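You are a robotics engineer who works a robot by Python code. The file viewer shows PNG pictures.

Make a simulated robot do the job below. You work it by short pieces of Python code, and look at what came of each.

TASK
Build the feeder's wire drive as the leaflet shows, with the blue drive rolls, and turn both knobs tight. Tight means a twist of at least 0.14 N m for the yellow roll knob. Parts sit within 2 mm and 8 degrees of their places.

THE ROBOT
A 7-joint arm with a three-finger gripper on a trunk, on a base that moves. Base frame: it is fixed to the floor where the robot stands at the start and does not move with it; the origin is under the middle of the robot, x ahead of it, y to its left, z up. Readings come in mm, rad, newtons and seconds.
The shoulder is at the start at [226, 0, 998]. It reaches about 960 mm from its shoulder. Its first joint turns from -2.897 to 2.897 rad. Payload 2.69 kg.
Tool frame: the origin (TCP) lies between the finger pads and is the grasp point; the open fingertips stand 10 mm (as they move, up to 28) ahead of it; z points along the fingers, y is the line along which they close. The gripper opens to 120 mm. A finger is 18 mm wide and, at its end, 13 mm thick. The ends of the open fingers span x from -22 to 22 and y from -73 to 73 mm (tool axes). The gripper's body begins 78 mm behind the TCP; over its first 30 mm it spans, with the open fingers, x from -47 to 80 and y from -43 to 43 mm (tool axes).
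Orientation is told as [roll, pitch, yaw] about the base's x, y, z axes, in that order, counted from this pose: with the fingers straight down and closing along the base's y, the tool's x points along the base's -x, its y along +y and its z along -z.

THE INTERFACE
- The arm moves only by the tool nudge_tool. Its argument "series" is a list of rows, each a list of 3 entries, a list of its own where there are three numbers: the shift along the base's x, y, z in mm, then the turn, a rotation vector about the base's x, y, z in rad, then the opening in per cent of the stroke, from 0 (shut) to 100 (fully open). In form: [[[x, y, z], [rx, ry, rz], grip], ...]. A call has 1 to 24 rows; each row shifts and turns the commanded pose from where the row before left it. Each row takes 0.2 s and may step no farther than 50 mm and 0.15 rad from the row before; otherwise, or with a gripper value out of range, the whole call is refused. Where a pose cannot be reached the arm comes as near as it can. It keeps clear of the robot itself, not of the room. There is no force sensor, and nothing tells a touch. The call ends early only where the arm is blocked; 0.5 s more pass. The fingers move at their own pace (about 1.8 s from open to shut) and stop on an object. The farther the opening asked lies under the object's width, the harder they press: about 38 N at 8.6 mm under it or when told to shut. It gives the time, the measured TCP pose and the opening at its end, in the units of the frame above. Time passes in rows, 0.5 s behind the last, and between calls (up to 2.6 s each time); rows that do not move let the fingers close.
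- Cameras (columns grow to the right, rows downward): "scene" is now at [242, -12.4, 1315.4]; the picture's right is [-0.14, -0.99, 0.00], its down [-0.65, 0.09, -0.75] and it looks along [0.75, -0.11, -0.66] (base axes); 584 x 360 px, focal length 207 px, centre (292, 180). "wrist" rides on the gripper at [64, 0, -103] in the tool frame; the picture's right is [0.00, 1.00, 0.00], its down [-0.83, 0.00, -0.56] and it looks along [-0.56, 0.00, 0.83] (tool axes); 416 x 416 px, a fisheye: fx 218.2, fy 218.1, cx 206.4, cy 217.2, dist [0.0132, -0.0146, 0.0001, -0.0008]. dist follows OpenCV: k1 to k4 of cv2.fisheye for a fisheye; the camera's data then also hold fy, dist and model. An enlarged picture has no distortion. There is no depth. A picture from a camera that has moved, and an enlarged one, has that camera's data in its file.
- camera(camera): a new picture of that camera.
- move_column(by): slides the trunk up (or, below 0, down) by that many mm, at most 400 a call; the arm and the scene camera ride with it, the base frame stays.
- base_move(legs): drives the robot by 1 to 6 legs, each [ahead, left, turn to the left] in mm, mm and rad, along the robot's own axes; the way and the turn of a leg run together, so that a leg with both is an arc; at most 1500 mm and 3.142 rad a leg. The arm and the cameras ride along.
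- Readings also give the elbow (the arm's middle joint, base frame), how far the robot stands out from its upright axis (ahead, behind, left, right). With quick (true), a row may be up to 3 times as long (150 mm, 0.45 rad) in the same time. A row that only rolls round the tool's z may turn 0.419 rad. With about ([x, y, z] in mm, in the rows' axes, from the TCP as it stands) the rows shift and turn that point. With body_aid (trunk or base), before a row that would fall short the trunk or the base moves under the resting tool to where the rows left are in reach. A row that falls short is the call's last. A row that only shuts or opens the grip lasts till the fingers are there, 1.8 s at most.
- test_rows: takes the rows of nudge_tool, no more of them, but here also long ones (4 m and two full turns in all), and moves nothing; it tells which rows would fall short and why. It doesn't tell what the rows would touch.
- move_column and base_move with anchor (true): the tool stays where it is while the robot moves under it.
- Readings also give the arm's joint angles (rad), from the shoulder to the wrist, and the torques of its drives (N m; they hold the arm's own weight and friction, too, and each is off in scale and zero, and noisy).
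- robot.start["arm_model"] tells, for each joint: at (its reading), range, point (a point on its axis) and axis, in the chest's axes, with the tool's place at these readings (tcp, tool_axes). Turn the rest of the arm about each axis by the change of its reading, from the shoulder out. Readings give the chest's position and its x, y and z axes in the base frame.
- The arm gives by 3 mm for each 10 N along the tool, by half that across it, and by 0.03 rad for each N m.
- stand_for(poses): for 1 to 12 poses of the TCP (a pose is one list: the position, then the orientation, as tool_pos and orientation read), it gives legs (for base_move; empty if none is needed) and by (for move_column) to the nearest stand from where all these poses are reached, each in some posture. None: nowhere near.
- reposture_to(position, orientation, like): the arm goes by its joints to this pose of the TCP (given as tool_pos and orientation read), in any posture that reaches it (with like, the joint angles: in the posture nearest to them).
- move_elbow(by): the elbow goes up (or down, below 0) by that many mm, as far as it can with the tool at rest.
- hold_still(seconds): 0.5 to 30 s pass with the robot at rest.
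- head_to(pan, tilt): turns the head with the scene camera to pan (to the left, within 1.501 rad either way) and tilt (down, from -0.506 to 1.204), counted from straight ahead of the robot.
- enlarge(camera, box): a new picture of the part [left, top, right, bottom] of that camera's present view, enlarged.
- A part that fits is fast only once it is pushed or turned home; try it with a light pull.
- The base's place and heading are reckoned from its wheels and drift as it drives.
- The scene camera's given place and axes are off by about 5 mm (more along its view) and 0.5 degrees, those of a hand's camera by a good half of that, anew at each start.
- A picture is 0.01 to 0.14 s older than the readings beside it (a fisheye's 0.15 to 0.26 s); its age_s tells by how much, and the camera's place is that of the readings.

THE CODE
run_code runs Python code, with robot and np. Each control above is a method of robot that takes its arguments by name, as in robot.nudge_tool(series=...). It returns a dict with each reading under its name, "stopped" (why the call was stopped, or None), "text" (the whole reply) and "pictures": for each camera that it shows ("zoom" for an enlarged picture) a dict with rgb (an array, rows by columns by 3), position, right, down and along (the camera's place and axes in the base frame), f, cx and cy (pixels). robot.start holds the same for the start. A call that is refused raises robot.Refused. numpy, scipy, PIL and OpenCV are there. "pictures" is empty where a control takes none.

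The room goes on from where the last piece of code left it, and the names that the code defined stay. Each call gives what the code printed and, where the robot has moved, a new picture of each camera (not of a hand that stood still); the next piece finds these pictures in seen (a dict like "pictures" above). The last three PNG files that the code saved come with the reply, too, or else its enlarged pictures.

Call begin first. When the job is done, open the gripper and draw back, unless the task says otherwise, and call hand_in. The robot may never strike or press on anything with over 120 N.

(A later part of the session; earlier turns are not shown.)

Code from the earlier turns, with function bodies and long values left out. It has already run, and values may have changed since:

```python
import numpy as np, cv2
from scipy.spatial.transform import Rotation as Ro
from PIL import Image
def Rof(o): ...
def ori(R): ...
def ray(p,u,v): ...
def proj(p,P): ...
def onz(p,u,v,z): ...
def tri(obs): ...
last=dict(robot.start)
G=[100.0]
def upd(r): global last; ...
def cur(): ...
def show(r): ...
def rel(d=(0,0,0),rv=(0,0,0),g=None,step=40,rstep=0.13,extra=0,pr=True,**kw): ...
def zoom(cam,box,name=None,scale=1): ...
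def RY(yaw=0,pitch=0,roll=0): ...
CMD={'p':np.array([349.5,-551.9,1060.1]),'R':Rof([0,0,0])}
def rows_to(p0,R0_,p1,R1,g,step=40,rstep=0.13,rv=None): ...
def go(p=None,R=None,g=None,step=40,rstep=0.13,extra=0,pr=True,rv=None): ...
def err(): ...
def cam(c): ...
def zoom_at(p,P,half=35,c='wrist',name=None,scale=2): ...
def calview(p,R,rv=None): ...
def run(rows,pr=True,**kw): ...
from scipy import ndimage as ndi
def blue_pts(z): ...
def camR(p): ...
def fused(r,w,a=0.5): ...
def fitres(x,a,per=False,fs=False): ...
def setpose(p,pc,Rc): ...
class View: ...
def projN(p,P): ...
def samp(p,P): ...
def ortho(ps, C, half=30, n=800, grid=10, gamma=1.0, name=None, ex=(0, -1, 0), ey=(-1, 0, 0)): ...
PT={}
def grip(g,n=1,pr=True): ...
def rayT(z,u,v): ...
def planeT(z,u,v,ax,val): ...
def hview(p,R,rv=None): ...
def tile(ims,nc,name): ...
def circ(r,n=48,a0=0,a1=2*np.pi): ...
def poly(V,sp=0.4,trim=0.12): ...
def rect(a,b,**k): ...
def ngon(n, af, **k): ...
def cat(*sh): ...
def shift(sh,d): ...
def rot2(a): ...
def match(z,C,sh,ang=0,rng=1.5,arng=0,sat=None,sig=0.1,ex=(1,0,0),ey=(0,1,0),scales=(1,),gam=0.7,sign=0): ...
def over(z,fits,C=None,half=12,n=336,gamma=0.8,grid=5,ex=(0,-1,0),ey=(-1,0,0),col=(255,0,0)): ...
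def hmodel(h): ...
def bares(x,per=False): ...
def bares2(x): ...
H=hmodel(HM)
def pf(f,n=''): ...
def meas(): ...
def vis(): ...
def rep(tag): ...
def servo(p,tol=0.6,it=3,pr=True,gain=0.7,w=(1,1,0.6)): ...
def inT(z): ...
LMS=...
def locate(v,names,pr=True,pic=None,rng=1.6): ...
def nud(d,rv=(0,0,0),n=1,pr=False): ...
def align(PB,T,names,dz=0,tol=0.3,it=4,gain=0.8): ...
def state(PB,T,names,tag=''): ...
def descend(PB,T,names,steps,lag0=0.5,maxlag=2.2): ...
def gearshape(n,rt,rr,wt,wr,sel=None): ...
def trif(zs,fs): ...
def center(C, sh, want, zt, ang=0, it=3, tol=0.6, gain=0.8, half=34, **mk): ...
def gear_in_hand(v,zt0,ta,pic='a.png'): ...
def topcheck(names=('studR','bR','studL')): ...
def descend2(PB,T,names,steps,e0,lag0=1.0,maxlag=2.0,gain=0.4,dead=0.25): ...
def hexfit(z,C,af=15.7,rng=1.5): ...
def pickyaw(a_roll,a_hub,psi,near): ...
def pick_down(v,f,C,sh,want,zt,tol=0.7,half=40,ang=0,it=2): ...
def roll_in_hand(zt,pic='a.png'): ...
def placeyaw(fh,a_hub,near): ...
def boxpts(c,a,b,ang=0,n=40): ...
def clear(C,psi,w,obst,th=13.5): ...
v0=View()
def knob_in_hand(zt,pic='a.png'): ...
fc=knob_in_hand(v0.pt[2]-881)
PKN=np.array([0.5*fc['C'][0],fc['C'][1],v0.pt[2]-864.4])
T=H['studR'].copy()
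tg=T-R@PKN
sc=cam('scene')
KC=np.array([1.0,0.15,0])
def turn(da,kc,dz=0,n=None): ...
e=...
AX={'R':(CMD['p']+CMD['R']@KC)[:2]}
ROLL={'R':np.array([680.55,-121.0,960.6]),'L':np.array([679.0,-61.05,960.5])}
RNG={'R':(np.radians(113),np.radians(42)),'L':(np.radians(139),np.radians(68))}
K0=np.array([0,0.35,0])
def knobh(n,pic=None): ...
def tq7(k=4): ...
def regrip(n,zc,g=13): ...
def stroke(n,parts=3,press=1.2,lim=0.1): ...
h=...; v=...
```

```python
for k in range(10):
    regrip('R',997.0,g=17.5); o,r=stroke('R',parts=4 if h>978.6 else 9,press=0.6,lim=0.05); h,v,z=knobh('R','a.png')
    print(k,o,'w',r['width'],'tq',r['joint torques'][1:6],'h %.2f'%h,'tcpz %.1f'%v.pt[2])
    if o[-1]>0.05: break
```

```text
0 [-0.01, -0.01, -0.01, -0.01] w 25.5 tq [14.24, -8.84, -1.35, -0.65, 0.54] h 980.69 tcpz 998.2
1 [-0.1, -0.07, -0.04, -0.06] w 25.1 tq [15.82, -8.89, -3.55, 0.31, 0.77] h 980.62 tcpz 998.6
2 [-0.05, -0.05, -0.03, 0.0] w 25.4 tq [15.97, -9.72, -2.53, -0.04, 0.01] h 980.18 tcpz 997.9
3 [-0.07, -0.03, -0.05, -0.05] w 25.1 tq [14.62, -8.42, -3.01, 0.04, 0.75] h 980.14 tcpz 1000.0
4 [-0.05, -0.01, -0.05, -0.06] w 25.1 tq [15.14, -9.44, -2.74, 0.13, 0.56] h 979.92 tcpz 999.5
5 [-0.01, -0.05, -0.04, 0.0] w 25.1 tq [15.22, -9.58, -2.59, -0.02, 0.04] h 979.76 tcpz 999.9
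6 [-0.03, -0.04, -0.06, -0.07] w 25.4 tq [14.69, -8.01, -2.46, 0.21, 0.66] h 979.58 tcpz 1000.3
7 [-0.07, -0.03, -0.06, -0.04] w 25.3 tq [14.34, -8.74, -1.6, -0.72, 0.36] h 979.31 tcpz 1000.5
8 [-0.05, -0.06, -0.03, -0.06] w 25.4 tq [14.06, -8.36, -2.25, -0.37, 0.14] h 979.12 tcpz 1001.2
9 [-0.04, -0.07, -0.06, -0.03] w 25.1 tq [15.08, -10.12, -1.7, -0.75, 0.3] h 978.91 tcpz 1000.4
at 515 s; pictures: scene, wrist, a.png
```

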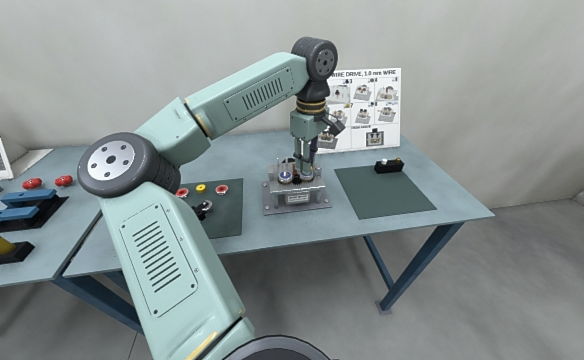

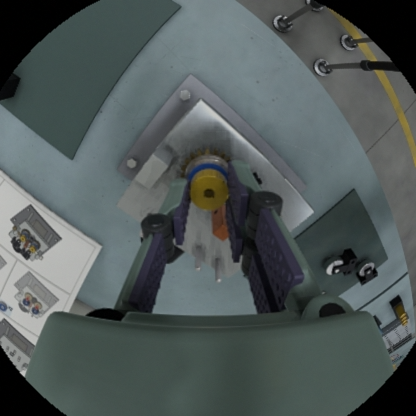

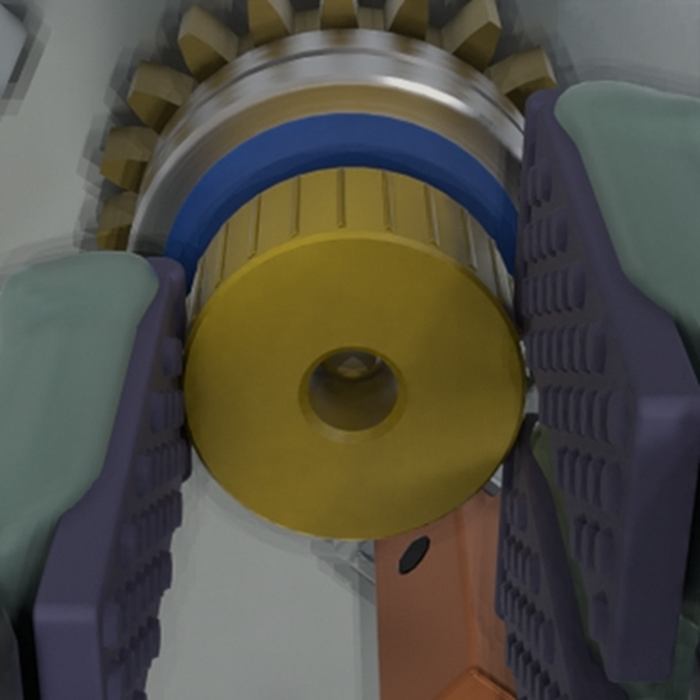

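```python
def regrip(n,zc,g=17.5,h=978.5):
    grip(26.5,pr=False)
    R=RY(RNG[n][0]); p=CMD['p']+CMD['R']@K0-R@K0
    go(p,R,rstep=0.14,pr=False,extra=1)
    for it in range(3):
        v=View(); z=v.zoom(v.T([2,0,20]),36); a=np.arctan2(v.Rt[1,0],v.Rt[0,0])
        fk=match(z,[*H['stud'+n][:2],h],cat(circ(4.05),circ(13,24,a+2.2,a+4.1)),rng=2.5)
        q=v.inv(fk['C']); d=v.Rt@np.r_[q[:2]-K0[:2],0]; d[2]=zc-v.pt[2]
        dy=ori(v.Rt); 
        if np.hypot(*d[:2])<0.7 and abs(d[2])<1.2: break
        nud(d*(0.85 if it==0 else 0.5))
    grip(g,pr=False)
    return np.round(q,1),np.round(dy,3)
for k in range(12):
    q=regrip('R',995.5,h=h); o,r=stroke('R',parts=6 if h>978.0 else 9,press=0.3,lim=0.06); h,v,z=knobh('R','a.png')
    print(k,q,o,'w',r['width'],'h %.2f'%h,'tcpz %.1f'%v.pt[2])
    if o[-1]>0.06: break
```

```text
0 (array([-0.7,  0.1, 17.3]), array([ 0.005, -0.001,  1.968])) [-0.05, -0.05, -0.04, -0.02, -0.07, -0.02] w 25.2 h 978.85 tcpz 995.7
1 (array([ 0. ,  0.3, 17.8]), array([0.005, 0.002, 1.966])) [-0.01, -0.02, -0.03, -0.02, -0.05, -0.11] w 25.3 h 978.63 tcpz 996.0
2 (array([-0.3,  0.8, 17.7]), array([0.002, 0.003, 1.967])) [-0.04, 0.0, -0.03, -0.08, -0.05, -0.05] w 25.4 h 978.33 tcpz 995.5
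3 (array([ 0.2,  1. , 16.1]), array([ 0.004, -0.002,  1.968])) [-0.05, 0.0, -0.07, -0.06, -0.05, 0.01] w 25.5 h 978.37 tcpz 994.5
4 (array([ 0.2,  0.9, 17.5]), array([0.   , 0.001, 1.965])) [0.09] w 25.2 h 978.15 tcpz 996.5
at 566 s; pictures: scene, wrist, a.png
```

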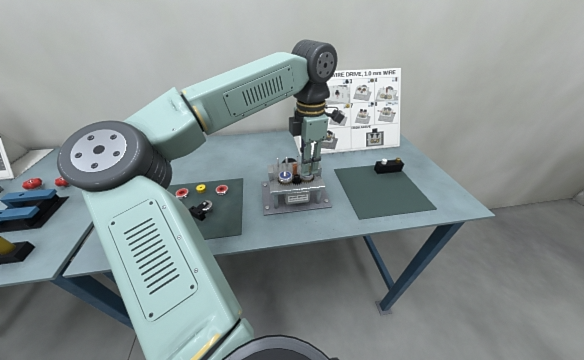

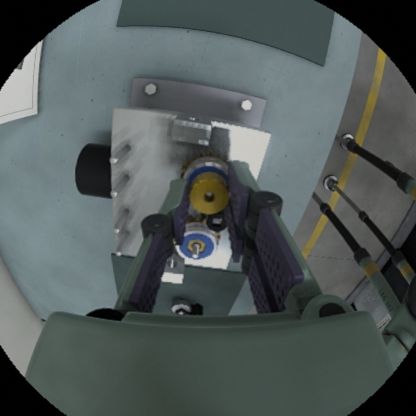

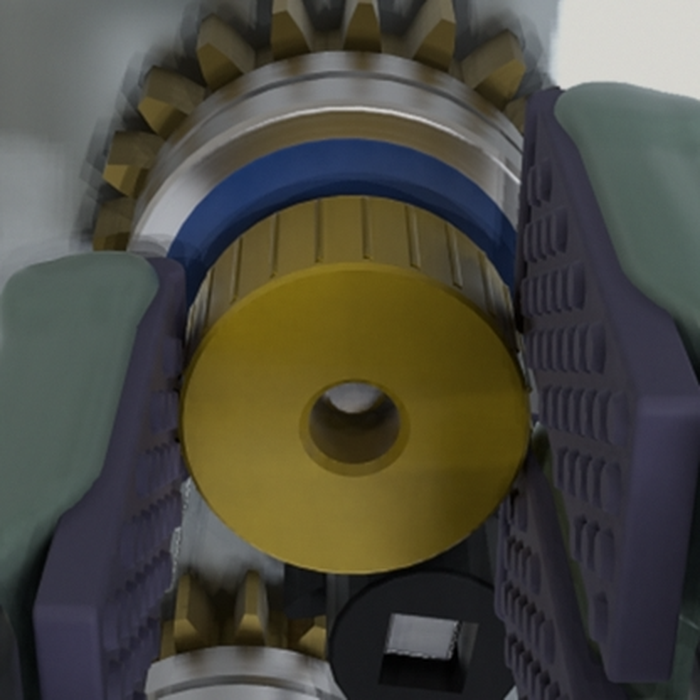

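```python
print('now',tq7(4),last['orientation'],ori(CMD['R']))
def tighten(n,goal=0.21,maxsteps=20,step=2):
    for i in range(maxsteps):
        if ori(CMD['R'])[2]<RNG[n][1]+0.02: print('end of stroke'); break
        r=turn(-np.radians(step),K0); t=np.mean([r['joint torques'][6],tq7(1),tq7(1)])
        print(i,'tq %.3f'%t,'yaw',last['orientation'][2],'cmd %.3f'%ori(CMD['R'])[2],'w',last['width'])
        if t>goal: break
tighten('R')
h,v,z=knobh('R','a.png'); print(h)
```

```text
now 0.04000000000000001 [0.008, -0.003, 1.759] [0.    0.    1.766]
0 tq 0.097 yaw 1.729 cmd 1.731 w 25.2
1 tq 0.087 yaw 1.697 cmd 1.696 w 25.2
2 tq 0.137 yaw 1.66 cmd 1.661 w 25.2
3 tq 0.120 yaw 1.624 cmd 1.626 w 25.2
4 tq 0.103 yaw 1.594 cmd 1.591 w 25.2
5 tq 0.153 yaw 1.555 cmd 1.556 w 25.2
6 tq 0.150 yaw 1.525 cmd 1.521 w 25.6
7 tq 0.143 yaw 1.487 cmd 1.486 w 25.6
8 tq 0.143 yaw 1.455 cmd 1.452 w 25.6
9 tq 0.077 yaw 1.419 cmd 1.417 w 25.6
10 tq 0.077 yaw 1.384 cmd 1.382 w 25.6
11 tq 0.113 yaw 1.348 cmd 1.347 w 25.6
12 tq 0.127 yaw 1.315 cmd 1.312 w 25.6
13 tq 0.097 yaw 1.276 cmd 1.277 w 25.1
14 tq 0.080 yaw 1.239 cmd 1.242 w 25.1
15 tq 0.137 yaw 1.208 cmd 1.207 w 25.8
16 tq 0.127 yaw 1.172 cmd 1.172 w 25.8
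17 tq 0.117 yaw 1.139 cmd 1.137 w 25.2
18 tq 0.087 yaw 1.1 cmd 1.102 w 25.6
19 tq 0.130 yaw 1.067 cmd 1.068 w 25.4
977.9723689542799
at 598 s; pictures: scene, wrist, a.png
```

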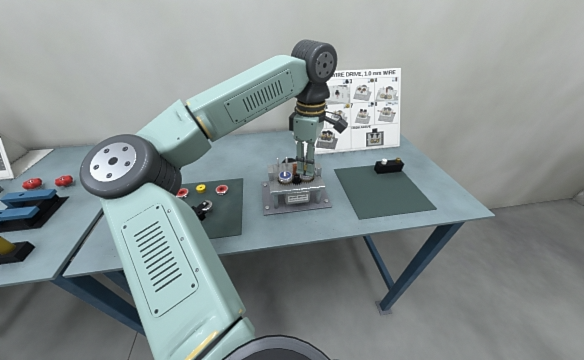

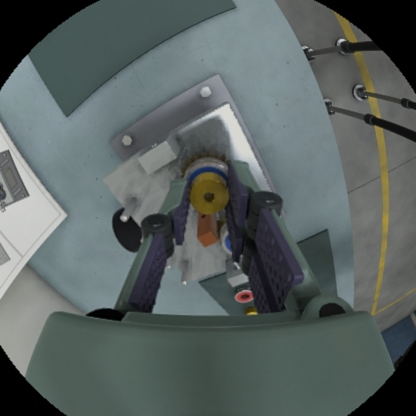

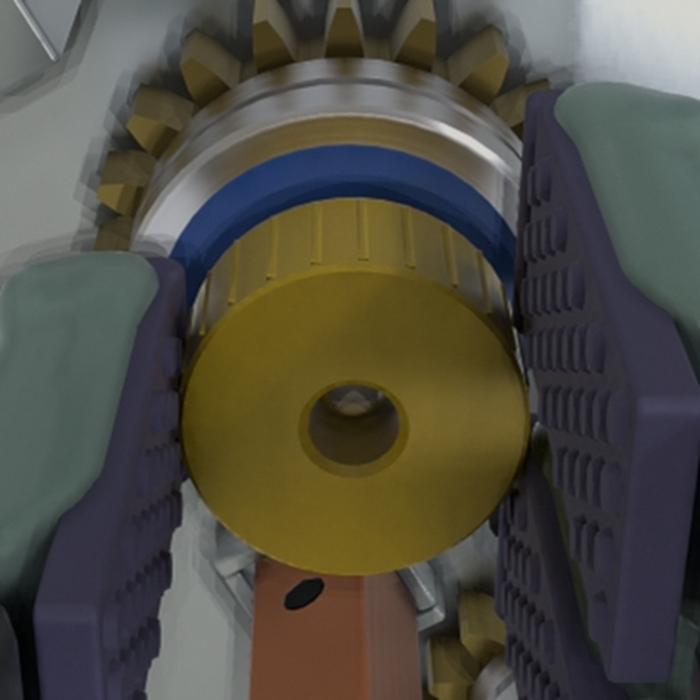

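```python
def ribphase(v,z,h):
    # angle of the knob's ribs in the world (mod 15 deg), from the side facing the camera
    a=np.arctan2(v.Rt[1,0],v.Rt[0,0])
    fk=match(z,[*v.T(K0+[0,0,v.pt[2]-h])[:2],h],cat(circ(4.05),circ(13,24,a+2.2,a+4.1)),rng=2.5); c=fk['C']
    th=a+np.radians(np.arange(-45,45,0.25)); zz=h-np.arange(2.5,10,0.5)
    P=np.stack([c[0]+13.1*np.cos(th)[None]+0*zz[:,None],c[1]+13.1*np.sin(th)[None]+0*zz[:,None],zz[:,None]+0*th[None]],-1)
    im,_=samp(z,P); p=im.astype(float).sum(2).mean(0); p=np.abs(p-ndi.gaussian_filter1d(p,8)); p=p**2
    ph=np.angle(np.sum(p*np.exp(24j*th)))/24
    return np.degrees(ph)%15,np.degrees(ph-a)%15
print(ribphase(v,z,978))
for i in range(4):
    r=turn(-np.radians(3),K0); t=np.mean([r['joint torques'][6],tq7(1),tq7(1)])
    h,v,z=knobh('R'); print('tq %.3f'%t,'yaw %.1f'%np.degrees(ori(v.Rt)[2]),'rib world/tool',np.round(ribphase(v,z,978),1),last['width'],round(h,2))
```

```text
(np.float64(13.378257770430492), np.float64(12.250785385793762))
tq 0.097 yaw 58.2 rib world/tool [12.9 14.7] 25.4 978.05
tq 0.147 yaw 55.4 rib world/tool [12.9  2.5] 25.4 978.02
tq 0.163 yaw 52.1 rib world/tool [10.9  3.8] 25.9 978.17
tq 0.133 yaw 49.1 rib world/tool [9.7 5.6] 25.1 978.1
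at 606 s; pictures: scene, wrist, 1567_zoom.png, 1573_zoom.png, 1579_zoom.png
```

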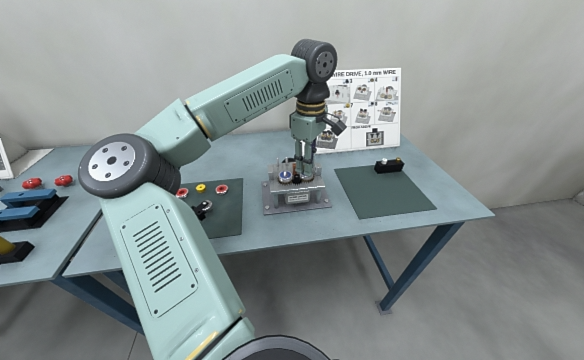

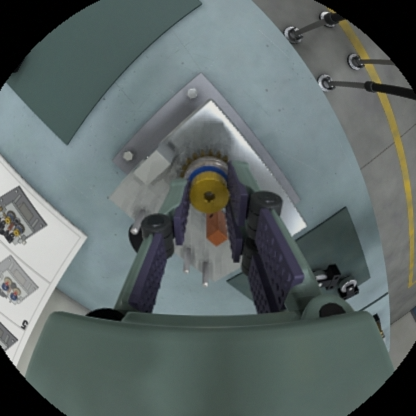

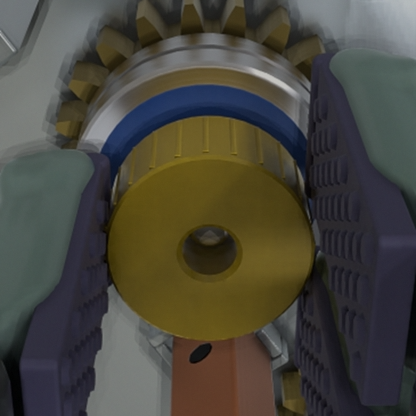

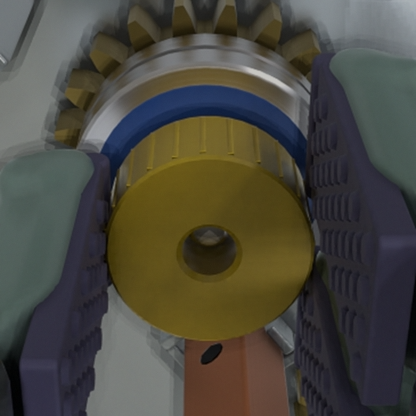

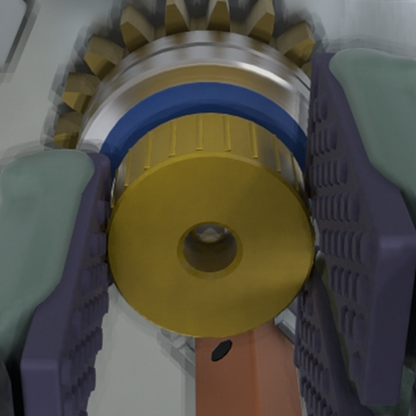

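```python
q=regrip('R',994.5,g=12,h=978.0); print(q,'rest torque',tq7(4))
def tighten2(n,goal=0.24,maxsteps=14,step=2.5,h0=978):
    for i in range(maxsteps):
        if ori(CMD['R'])[2]<RNG[n][1]+0.03: print('end of stroke'); break
        r=turn(-np.radians(step),K0); t=np.mean([r['joint torques'][6],tq7(1),tq7(1)])
        v=View(); z=v.zoom(v.T([2,0,24]),38)
        print('tq %.3f'%t,'yaw %.1f'%np.degrees(ori(v.Rt)[2]),'rib world/tool',np.round(ribphase(v,z,h0),1),last['width'])
        if t>goal: break
    return v,z
v,z=tighten2('R')
```

```text
(array([-0.1,  0.6, 16.1]), array([ 0.006, -0.002,  1.969])) rest torque -0.05
tq 0.230 yaw 110.7 rib world/tool [8.1 2.4] 25.2
tq 0.327 yaw 108.2 rib world/tool [8.  4.7] 25.2
at 617 s; pictures: scene, wrist, 1589_zoom.png, 1600_zoom.png, 1606_zoom.png
```

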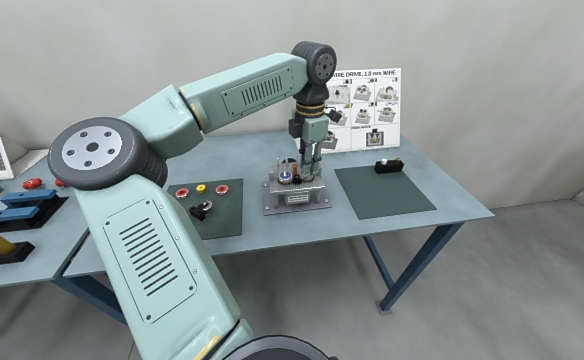

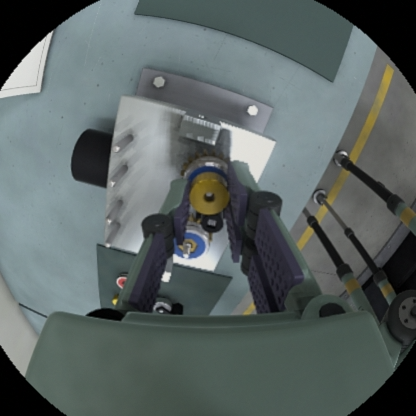

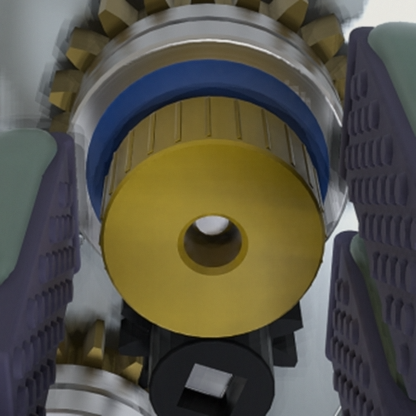

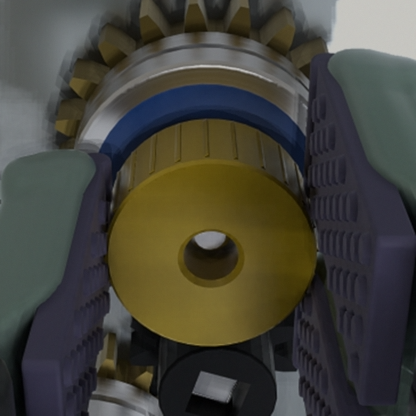

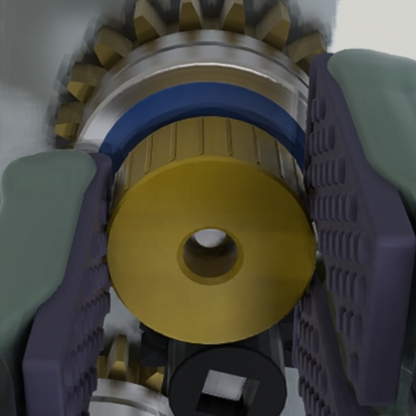

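```python
grip(26.5); print('free',tq7(3))
go(CMD['p']+[0,0,35],step=8,pr=False)
CMD['p'],CMD['R']=cur()[0],RY(ori(cur()[1])[2])
go([690,100,1040],RY(np.pi/2),step=30,g=60,pr=False)
KL=np.array([752.3,196.8,881.5])
go([KL[0],KL[1]+68,965],step=20,pr=False,extra=1)
Va=View(); za=Va.zoom(KL,26)
go([KL[0],KL[1],965],step=15,pr=False,extra=1)
Vb=View(); zb=Vb.zoom(KL,26)
fs=[match(z,KL,circ(4.05),rng=2) for z in (za,zb)]; [pf(f) for f in fs]; c,e_=trif((za,zb),fs); print(c,e_,CMD['p']-Vb.pt)
sc=cam('scene'); zs=zoom_at(sc,H['studR']+[0,15,-10],18,'scene',name='b.png')
```

```text
width 31.9 pos [678.9, -120.4, 993.9] [0.001, 0.002, 1.88]
free -0.08
 C [753.98 197.14 881.5 ] ang 0.0000 (0.0 deg) s 1.000 score 3.36
 C [754.18 196.26 881.5 ] ang 0.0000 (0.0 deg) s 1.000 score 1.94
[754.06  197.122 879.075] [0.09, 0.09] [-2.457  0.06   2.744]
at 628 s; pictures: scene, wrist, b.png
```

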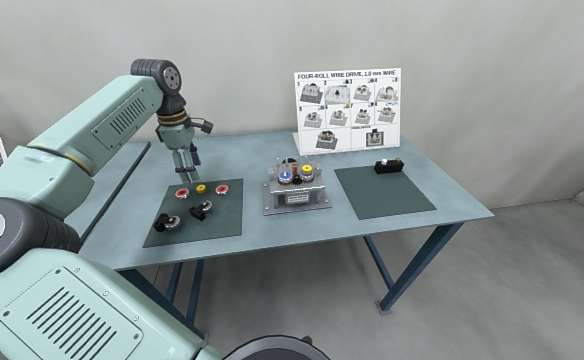

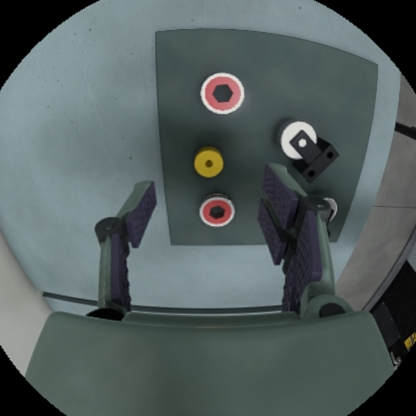

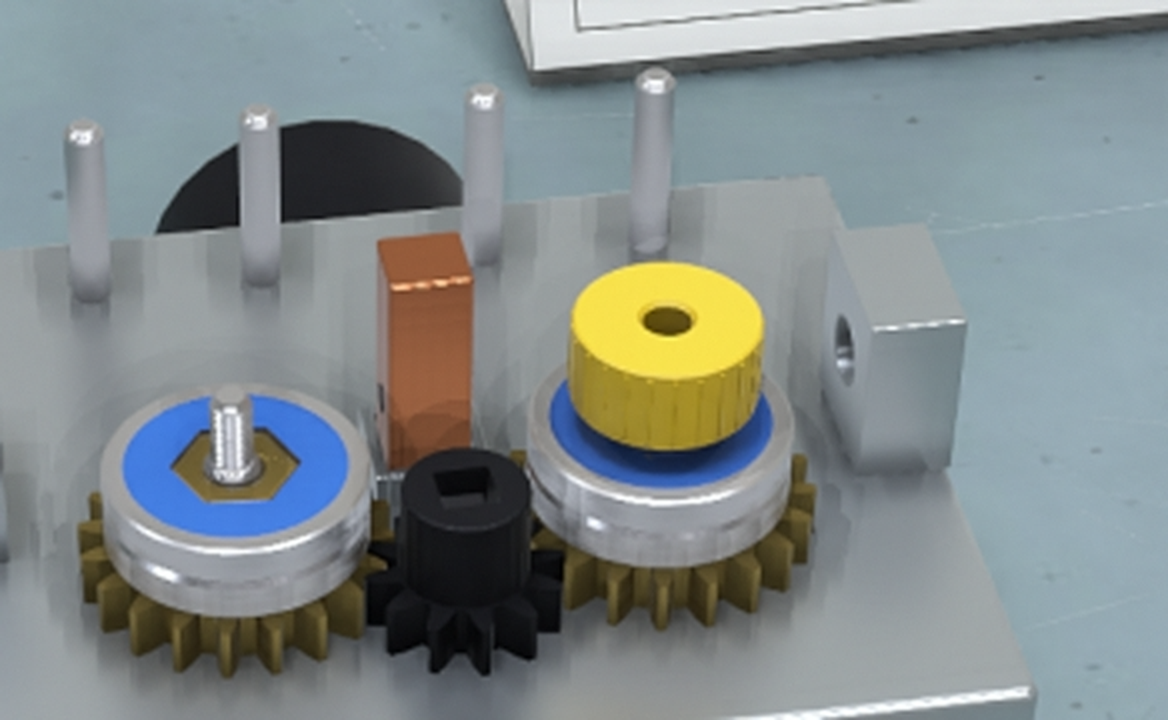

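```python
KL=np.array([754.0,197.0,881.0]); R=RY(np.pi/2)
go([KL[0]-2,KL[1],965],R,g=31,pr=False); grip(31)
go([KL[0]-2,KL[1],927],step=10,pr=False,extra=1)
v,z,f=center(KL,circ(4.05),[0,0.3],925,it=0)
assert f['score']>2 and np.linalg.norm(f['C']-KL)<2.2
v,z,f=pick_down(v,f,KL,circ(4.05),[0,0.3],898.3,half=34)
grip(25); grip(13)
v0=View(); print(v0.pt,ori(v0.Rt))
go(CMD['p']+[0,0,25],step=6,pr=False)
fc=knob_in_hand(v0.pt[2]-881)
assert 24<last['width']<27
PKN=np.array([fc['C'][0],fc['C'][1],v0.pt[2]-864.4]); T=H['studL'].copy(); R=RY(RNG['L'][0])
go([CMD['p'][0],CMD['p'][1],1045],step=25,pr=False)
tg=T-R@PKN
go([tg[0]-1.5,tg[1]-1,1045],R,step=30,pr=False)
go(tg+[-1.5,-1,16],step=7,pr=False,extra=1)
v=View(); print(v.T(PKN)-T, CMD['p']-v.pt)
```

```text
width 36.8 pos [753.7, 196.7, 962.4] [0.0, 0.004, 1.574]
  in tool [-0.46 -0.19 46.21] z 927.21 score 1.9 world [753.32 197.64 881.  ] [0.    0.003 1.573]
Traceback (most recent call last):
  File "code78", line 6, in <module>
    assert f['score']>2 and np.linalg.norm(f['C']-KL)<2.2
           ^^^^^^^^^^^^^^^^^^^^^^^^^^^^^^^^^^^^^^^^^^^^^^
AssertionError
at 630 s; pictures: scene, wrist, 1630_zoom.png
```

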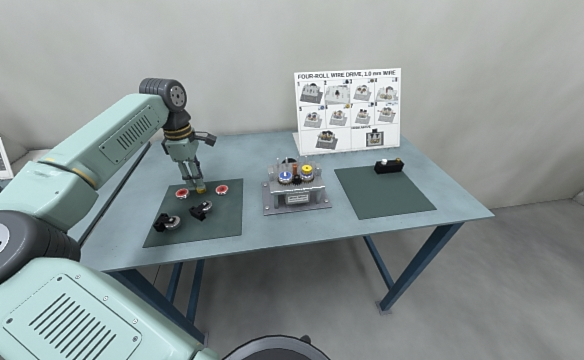

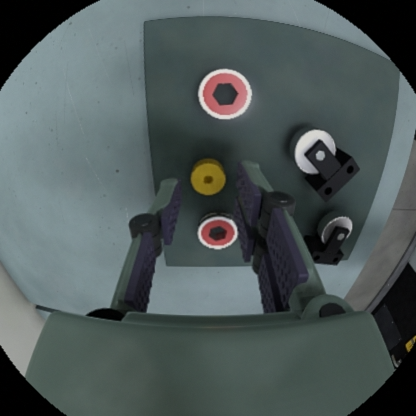

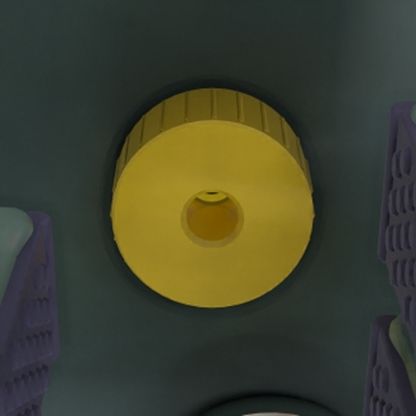

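```python
a=np.arctan2(v.Rt[1,0],v.Rt[0,0]); KS=cat(circ(4.05),circ(13,30,a+1.8,a+4.5))
f=match(z,KL,KS,rng=2); pf(f)
v,z,f=pick_down(v,f,KL,KS,[0,0.3],898.3,half=34)
grip(25); grip(13)
v0=View(); print(v0.pt,ori(v0.Rt))
go(CMD['p']+[0,0,25],step=6,pr=False)
fc=knob_in_hand(v0.pt[2]-881)
assert 24<last['width']<27
PKN=np.array([fc['C'][0],fc['C'][1],v0.pt[2]-864.4]); T=H['studL'].copy(); R=RY(RNG['L'][0])
go([CMD['p'][0],CMD['p'][1],1045],step=25,pr=False)
tg=T-R@PKN
go([tg[0]-1.5,tg[1]-1,1045],R,step=30,pr=False)
go(tg+[-1.5,-1,16],step=7,pr=False,extra=1)
v=View(); print(v.T(PKN)-T, CMD['p']-v.pt)
```

```text
C [753.32 197.66 881.  ] ang 0.0000 (0.0 deg) s 1.000 score 2.90
  in tool [-0.68  0.74 17.77] z 898.77 score 2.9 world [753.88 196.92 881.  ] [0.001 0.003 1.573]
  in tool [-0.64  0.75 17.83] z 898.83 score 2.9 world [753.94 196.88 881.  ] [-0.001  0.003  1.573]
  in tool [-0.05 -0.05 18.41] z 899.41 score 2.7 world [753.28 197.28 881.  ] [0.    0.003 1.573]
width 30.2 pos [752.9, 198.1, 898.9] [0.0, 0.002, 1.572]
width 25.6 pos [752.9, 198.1, 898.8] [0.0, 0.002, 1.572]
[753.225 197.288 899.312] [0.    0.003 1.573]
bore C [ 0.02   0.3   18.312] ang 0.0000 (0.0 deg) s 1.000 score 1.85
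rim C [ 0.42   0.32  18.312] ang 0.0000 (0.0 deg) s 1.015 score 2.80
[-0.616  0.575 16.235] [-0.918 -1.663 -0.234]
at 644 s; pictures: scene, wrist, a.png
```

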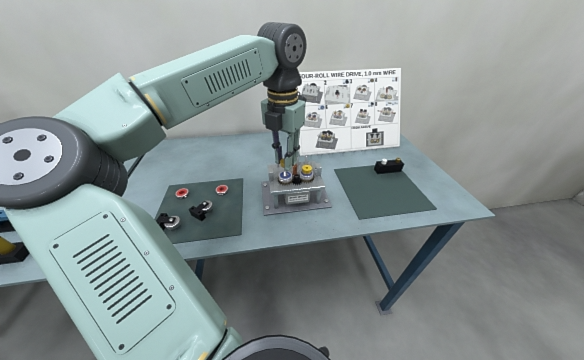

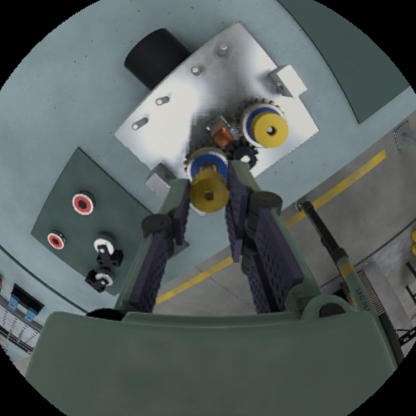

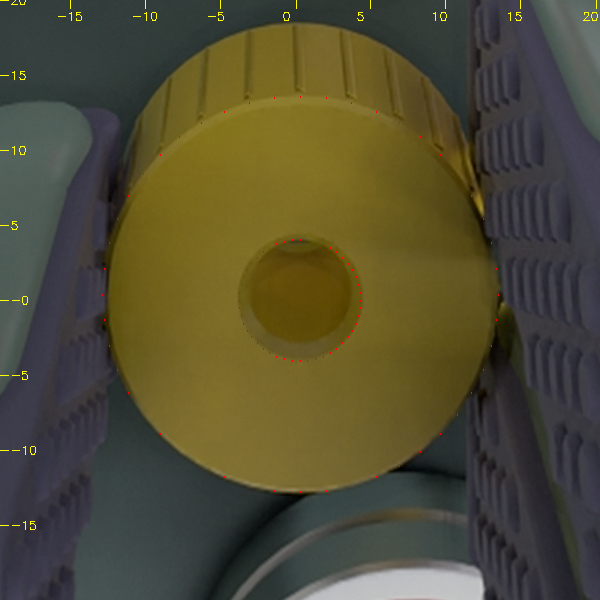

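```python
a=np.arctan2(v.Rt[1,0],v.Rt[0,0])
LMS['knobR']=(np.r_[H['studR'][:2],977.6],cat(circ(4.05),circ(13.1,24,a-0.2,a+2.0)[0:2] if False else circ(4.05)),0,0.1)
LMS['rollLa']=(ROLL['L'],circ(15.6,40,a-1.0,a+1.0),0,0.12)
PKN[0]=0.5
locate(v,['knobR','rollLa'],pic='a.png'); e=v.T(PKN)-T; print(e)
v,e=descend2(PKN,T,['knobR','rollLa'],[6,4,3,2,1.5,1.5,1.5,1.5,1.5,1.5,1.5,1.5],e,lag0=0.3,maxlag=1.9,gain=0.45)
```

```text
loc d [ 0.38 -0.73 -0.46] [-0.1 -0.   0.6] {'knobR': (0.06, 2.5), 'rollLa': (0.07, 3.1)}
[ 0.132 -0.47  15.772]
err [-0.03 -1.13  8.62] lag [-1.2 -0.1  1.4] tq [14.35, -9.1, -4.07, -0.11, -0.04, -0.08]
err [ 0.19 -0.47  4.78] lag [-1.4 -0.2  1.2] tq [14.61, -9.52, -3.99, -0.13, -0.06, -0.1]
err [ 0.13 -0.44  1.69] lag [-1.4  0.   1.3] tq [14.49, -9.29, -4.1, -0.1, -0.01, -0.08]
err [-0.33  0.26  0.13] lag [-1.  -0.5  0.9] tq [14.46, -9.22, -3.89, -0.1, -0.06, -0.12]
err [-0.52  0.15 -1.92] lag [-0.7 -0.5  1.4] tq [14.38, -9.56, -3.95, -0.12, -0.05, -0.07]
err [-0.44  0.17 -2.9 ] lag [-0.5 -0.6  0.9] tq [14.29, -9.39, -4.05, -0.15, -0.06, -0.09]
err [ 0.09  0.1  -4.47] lag [-0.9 -0.6  1. ] tq [14.37, -9.37, -4.07, -0.07, -0.08, -0.1]
err [-0.12 -0.07 -5.22] lag [-0.7 -0.4  0.2] tq [14.62, -9.85, -3.68, -0.34, -0.64, -0.1]
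err [-0.15  0.24 -7.39] lag [-0.6 -0.7  0.9] tq [14.47, -10.06, -3.64, -0.49, -0.64, -0.06]
err [-0.25  0.65 -8.64] lag [-0.6 -1.2  0.6] tq [14.49, -10.5, -4.13, -0.23, -1.31, -0.08]
err [-0.22  0.67 -8.67] lag [-0.5 -1.5 -0.8] tq [13.86, -9.31, -3.78, -0.1, -1.19, -0.09]
err [-0.19  0.66 -8.66] lag [-0.4 -1.8 -2.3] tq [12.34, -8.27, -2.35, -0.58, -1.62, -0.1]
  blocked
at 656 s; pictures: scene, wrist, a.png
```

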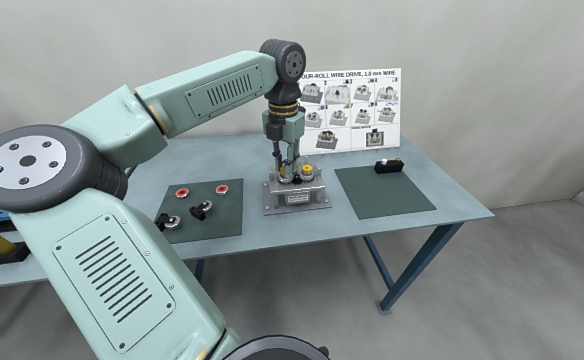

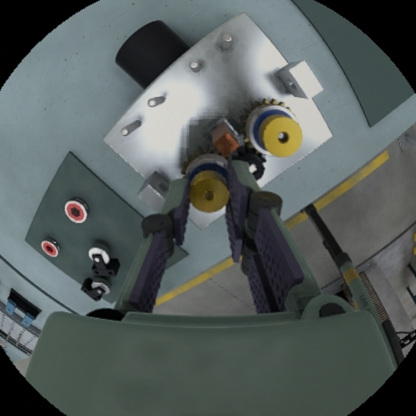

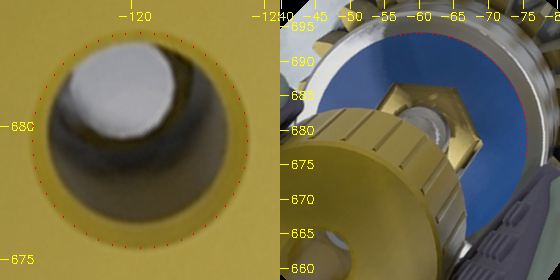

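```python
nud([-0.5,1.7,1.2]); v,e=state(PKN,T,[])
KC=np.array([1.0,0.2,0])
for i in range(3):
    r=turn(-np.radians(23.7),KC); print(r['joint torques'])
h,v,z=knobh('L'); print('h',h,np.degrees(ori(v.Rt)))
for k in range(12):
    q=regrip('L',996,g=15,h=h); o,r=stroke('L',parts=3 if h>979 else 6,press=0.8,lim=0.07); h,v,z=knobh('L','a.png')
    print(k,q,o,'w',r['width'],'h %.2f'%h,'tcpz %.1f'%v.pt[2])
    if o[-1]>0.07: break
```

```text
err [ 0.04  0.26 -8.37] cmd-act [-1.12  0.23 -1.43] [ 0.003 -0.001  2.427] w 25.6 tq [0.16, 13.24, -8.33, -3.27, 0.14, -0.85, -0.08]
[-0.49, 13.07, -8.5, -2.45, -0.17, -0.35, -0.08]
[0.28, 13.8, -8.49, -2.49, -0.27, -0.15, -0.09]
[0.01, 13.45, -8.14, -2.12, -0.41, -0.11, -0.05]
h 982.9367818501469 [ 0.065 -0.109 68.071]
0 (array([-0.4,  0.4, 14.4]), array([ 0.001, -0.002,  2.427])) [0.0, -0.08, -0.04] w 25.5 h 982.48 tcpz 995.4
1 (array([-0.2,  0. , 12.8]), array([0.004, 0.003, 2.43 ])) [-0.02, -0.08, 0.02] w 25.0 h 982.42 tcpz 994.3
2 (array([-0.3, -0.4, 12.5]), array([-0.   , -0.   ,  2.428])) [-0.04, 0.0, -0.06] w 25.1 h 982.29 tcpz 996.1
3 (array([-0.6, -0.3, 15.4]), array([-0.001, -0.001,  2.426])) [-0.07, -0.01, -0.08] w 25.2 h 982.15 tcpz 995.5
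4 (array([ 0.3, -0.1, 13.4]), array([0.   , 0.   , 2.429])) [-0.08, -0.04, -0.07] w 25.7 h 981.55 tcpz 995.7
5 (array([ 0.2, -0. , 14.4]), array([0.003, 0.   , 2.429])) [-0.12, -0.07, -0.06] w 25.3 h 981.66 tcpz 995.8
6 (array([ 0.2,  0.7, 14.1]), array([0.002, 0.004, 2.428])) [-0.04, -0.09, -0.06] w 25.6 h 981.08 tcpz 995.6
7 (array([-0.2,  0.3, 14.9]), array([-0.001,  0.001,  2.428])) [-0.05, -0.02, -0.07] w 25.2 h 980.77 tcpz 994.8
8 (array([-0.2, -0.1, 14.2]), array([ 0.002, -0.003,  2.427])) [-0.09, -0.04, -0.07] w 25.1 h 980.68 tcpz 994.4
9 (array([-0.4,  0.4, 14.9]), array([-0.002,  0.002,  2.428])) [-0.02, -0.03, -0.06] w 25.4 h 980.30 tcpz 995.2
10 (array([ 0.5,  0.4, 15.1]), array([ 0.002, -0.002,  2.432])) [-0.02, -0.02, -0.06] w 25.0 h 980.16 tcpz 995.4
11 (array([ 0.3, -0.1, 15.6]), array([ 0.004, -0.002,  2.422])) [-0.02, -0.02, -0.05] w 25.2 h 979.92 tcpz 994.8
at 772 s; pictures: scene, wrist, a.png
```

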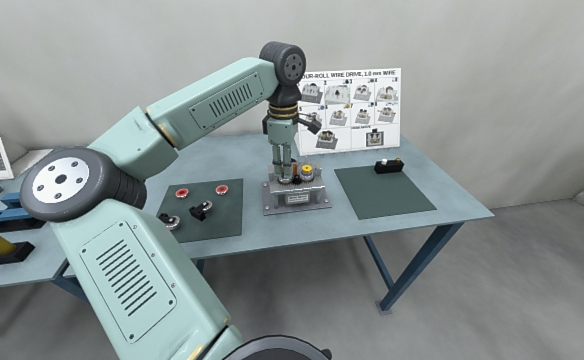

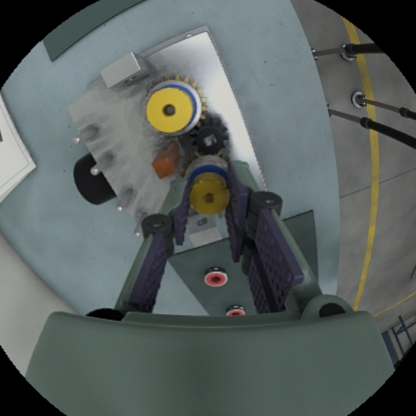

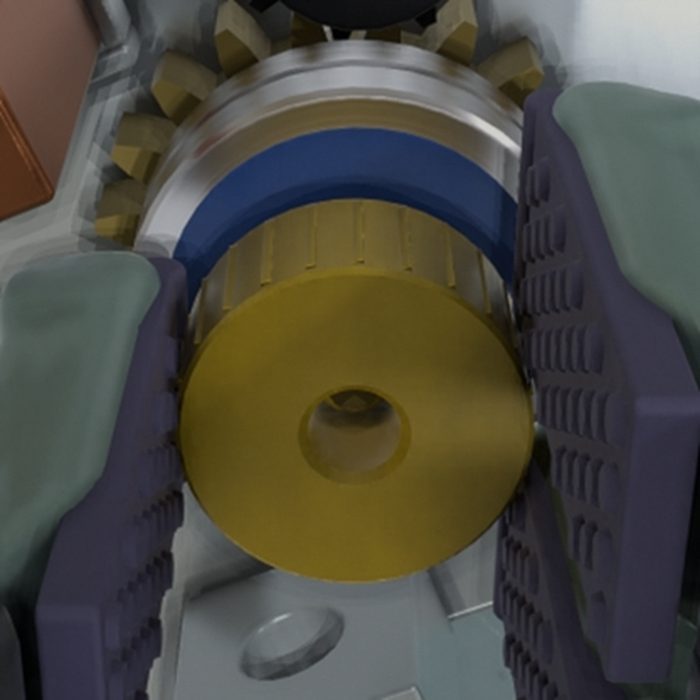

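```python
for k in range(12):
    q=regrip('L',995,g=16.5,h=h); o,r=stroke('L',parts=4 if h>979.6 else 8,press=0.4,lim=0.07); h,v,z=knobh('L','a.png')
    print(k,q,o,'w',r['width'],'h %.2f'%h,'tcpz %.1f'%v.pt[2])
    if o[-1]>0.07: break
```

```text
0 (array([-0. , -0. , 15.5]), array([ 0.002, -0.003,  2.425])) [-0.02, -0.06, -0.06, -0.09] w 25.2 h 979.98 tcpz 995.6
1 (array([-0.6,  0.4, 15.5]), array([ 0.001, -0.003,  2.422])) [-0.03, -0.02, -0.04, -0.04] w 25.6 h 979.82 tcpz 995.0
2 (array([ 0. ,  0. , 14.6]), array([0.001, 0.004, 2.426])) [-0.05, -0.02, -0.04, -0.07] w 25.9 h 979.46 tcpz 994.4
3 (array([ 0.4,  0.8, 14.6]), array([ 0.004, -0.   ,  2.429])) [-0.04, -0.05, -0.01, -0.04, -0.05, -0.04, -0.04, -0.05] w 25.0 h 979.22 tcpz 993.8
4 (array([-0.5, -0.2, 16. ]), array([0.001, 0.003, 2.424])) [-0.03, -0.02, 0.0, -0.05, -0.01, -0.05, -0.03, -0.04] w 25.3 h 979.00 tcpz 994.3
5 (array([ 0. ,  0.3, 14.9]), array([ 0.003, -0.   ,  2.427])) [-0.02, -0.03, -0.04, 0.01, -0.02, -0.04, -0.11, -0.02] w 25.2 h 978.84 tcpz 993.7
6 (array([-0.4,  0.5, 16. ]), array([0.005, 0.001, 2.422])) [-0.06, -0.06, -0.01, -0.03, -0.01, -0.07, -0.01, 0.12] w 25.6 h 978.39 tcpz 993.9
at 846 s; pictures: scene, wrist, a.png
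```

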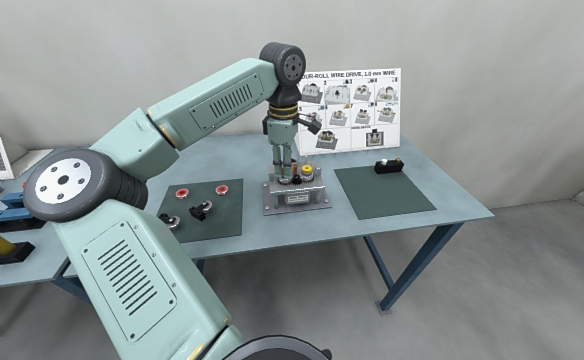

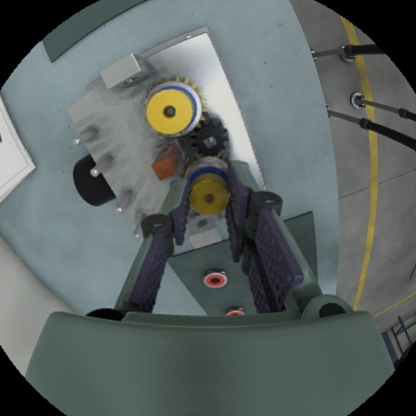

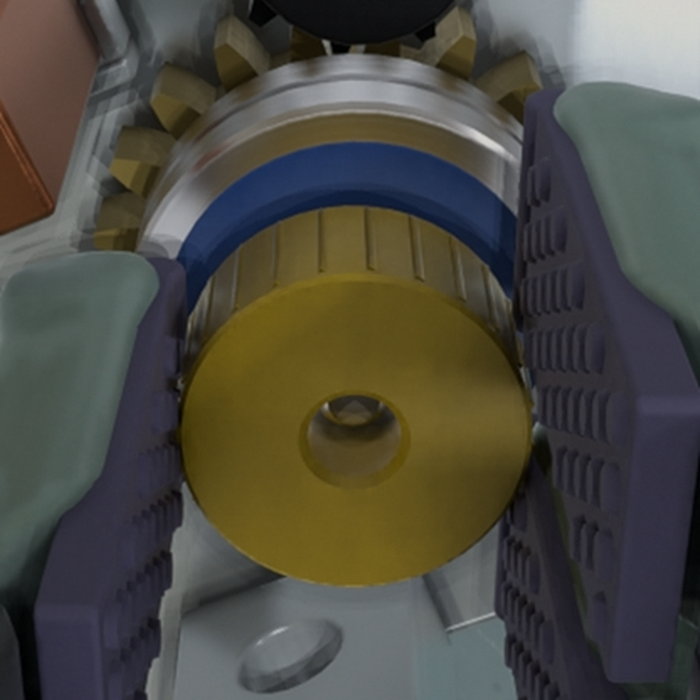

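```python
q=regrip('L',994.3,g=12,h=978.2); print(q,'rest torque',tq7(4))
v=View(); z=v.zoom(v.T([2,0,24]),38); print(np.round(ribphase(v,z,978),1))
v,z=tighten2('L',goal=0.24,maxsteps=22)
```

```text
(array([-0.1,  0. , 16.8]), array([-0.001, -0.001,  2.422])) rest torque -0.0325
[ 3.7 14.9]
tq 0.123 yaw 136.7 rib world/tool [ 1.6 14.9] 25.1
tq 0.093 yaw 134.5 rib world/tool [14.3 14.8] 25.1
tq 0.163 yaw 131.6 rib world/tool [11.8  0.1] 25.1
tq 0.177 yaw 129.3 rib world/tool [9.8 0.5] 25.1
tq 0.163 yaw 127.1 rib world/tool [7.8 0.7] 25.1
tq 0.170 yaw 124.2 rib world/tool [5.6 1.4] 25.1
tq 0.280 yaw 121.9 rib world/tool [4.1 2.2] 25.1
at 867 s; pictures: scene, wrist, 2120_zoom.png, 2126_zoom.png, 2132_zoom.png
```

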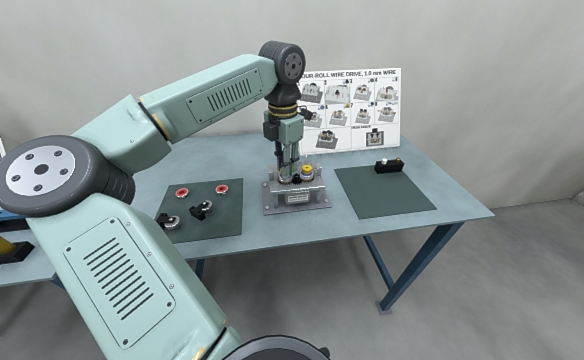

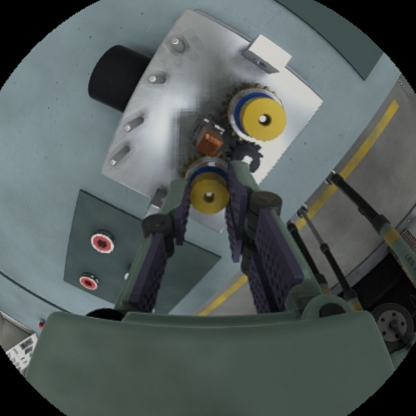

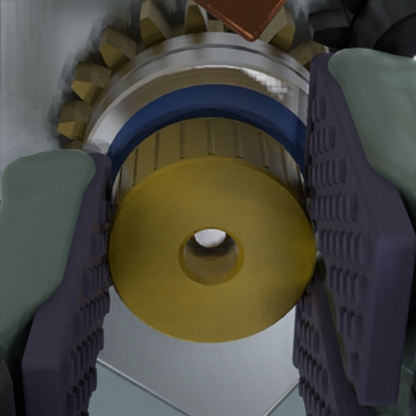

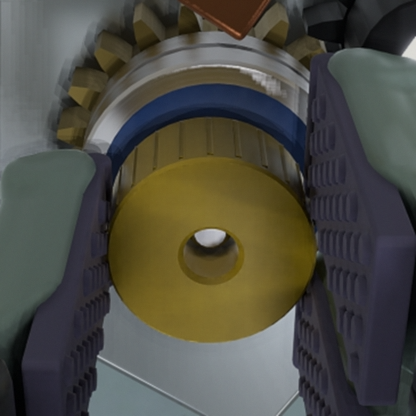

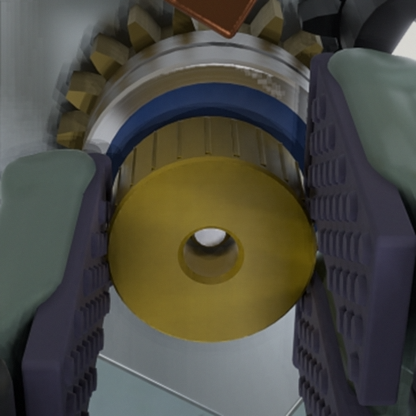

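```python
v,z=tighten2('L',goal=0.1,maxsteps=1,step=1.5)
grip(26.5); print('free',tq7(3))
go(CMD['p']+[0,0,35],step=8,pr=False)
CMD['p'],CMD['R']=cur()[0],RY(ori(cur()[1])[2])
go([660,100,1040],RY(np.pi/2),step=30,g=80,pr=False)
go([648,255,965],step=20,pr=False,extra=1)
A1=(PT['A1h1']+PT['A1h2'])/2; A2=(PT['A2h1']+PT['A2h2'])/2
Va=View(); za=Va.zoom(A1+[8,-6,0],42)
go([630,340,965],step=20,pr=False,extra=1)
Vb=View(); zb=Vb.zoom(A2+[-3,-12,0],42)
tile([ortho(za,A1+[10,-10,0],38,n=608,grid=10,gamma=0.55),ortho(zb,A2+[-3,-14,0],38,n=608,grid=10,gamma=0.55)],2,'a.png')
sc=cam('scene'); zs=zoom_at(sc,H['studR']+[0,30,-10],20,'scene',name='b.png')
```

```text
tq 0.307 yaw 120.4 rib world/tool [4.  3.5] 25.1
width 32.0 pos [679.5, -62.1, 995.8] [0.0, 0.003, 2.093]
free -0.07333333333333333
at 879 s; pictures: scene, wrist, a.png, b.png
```

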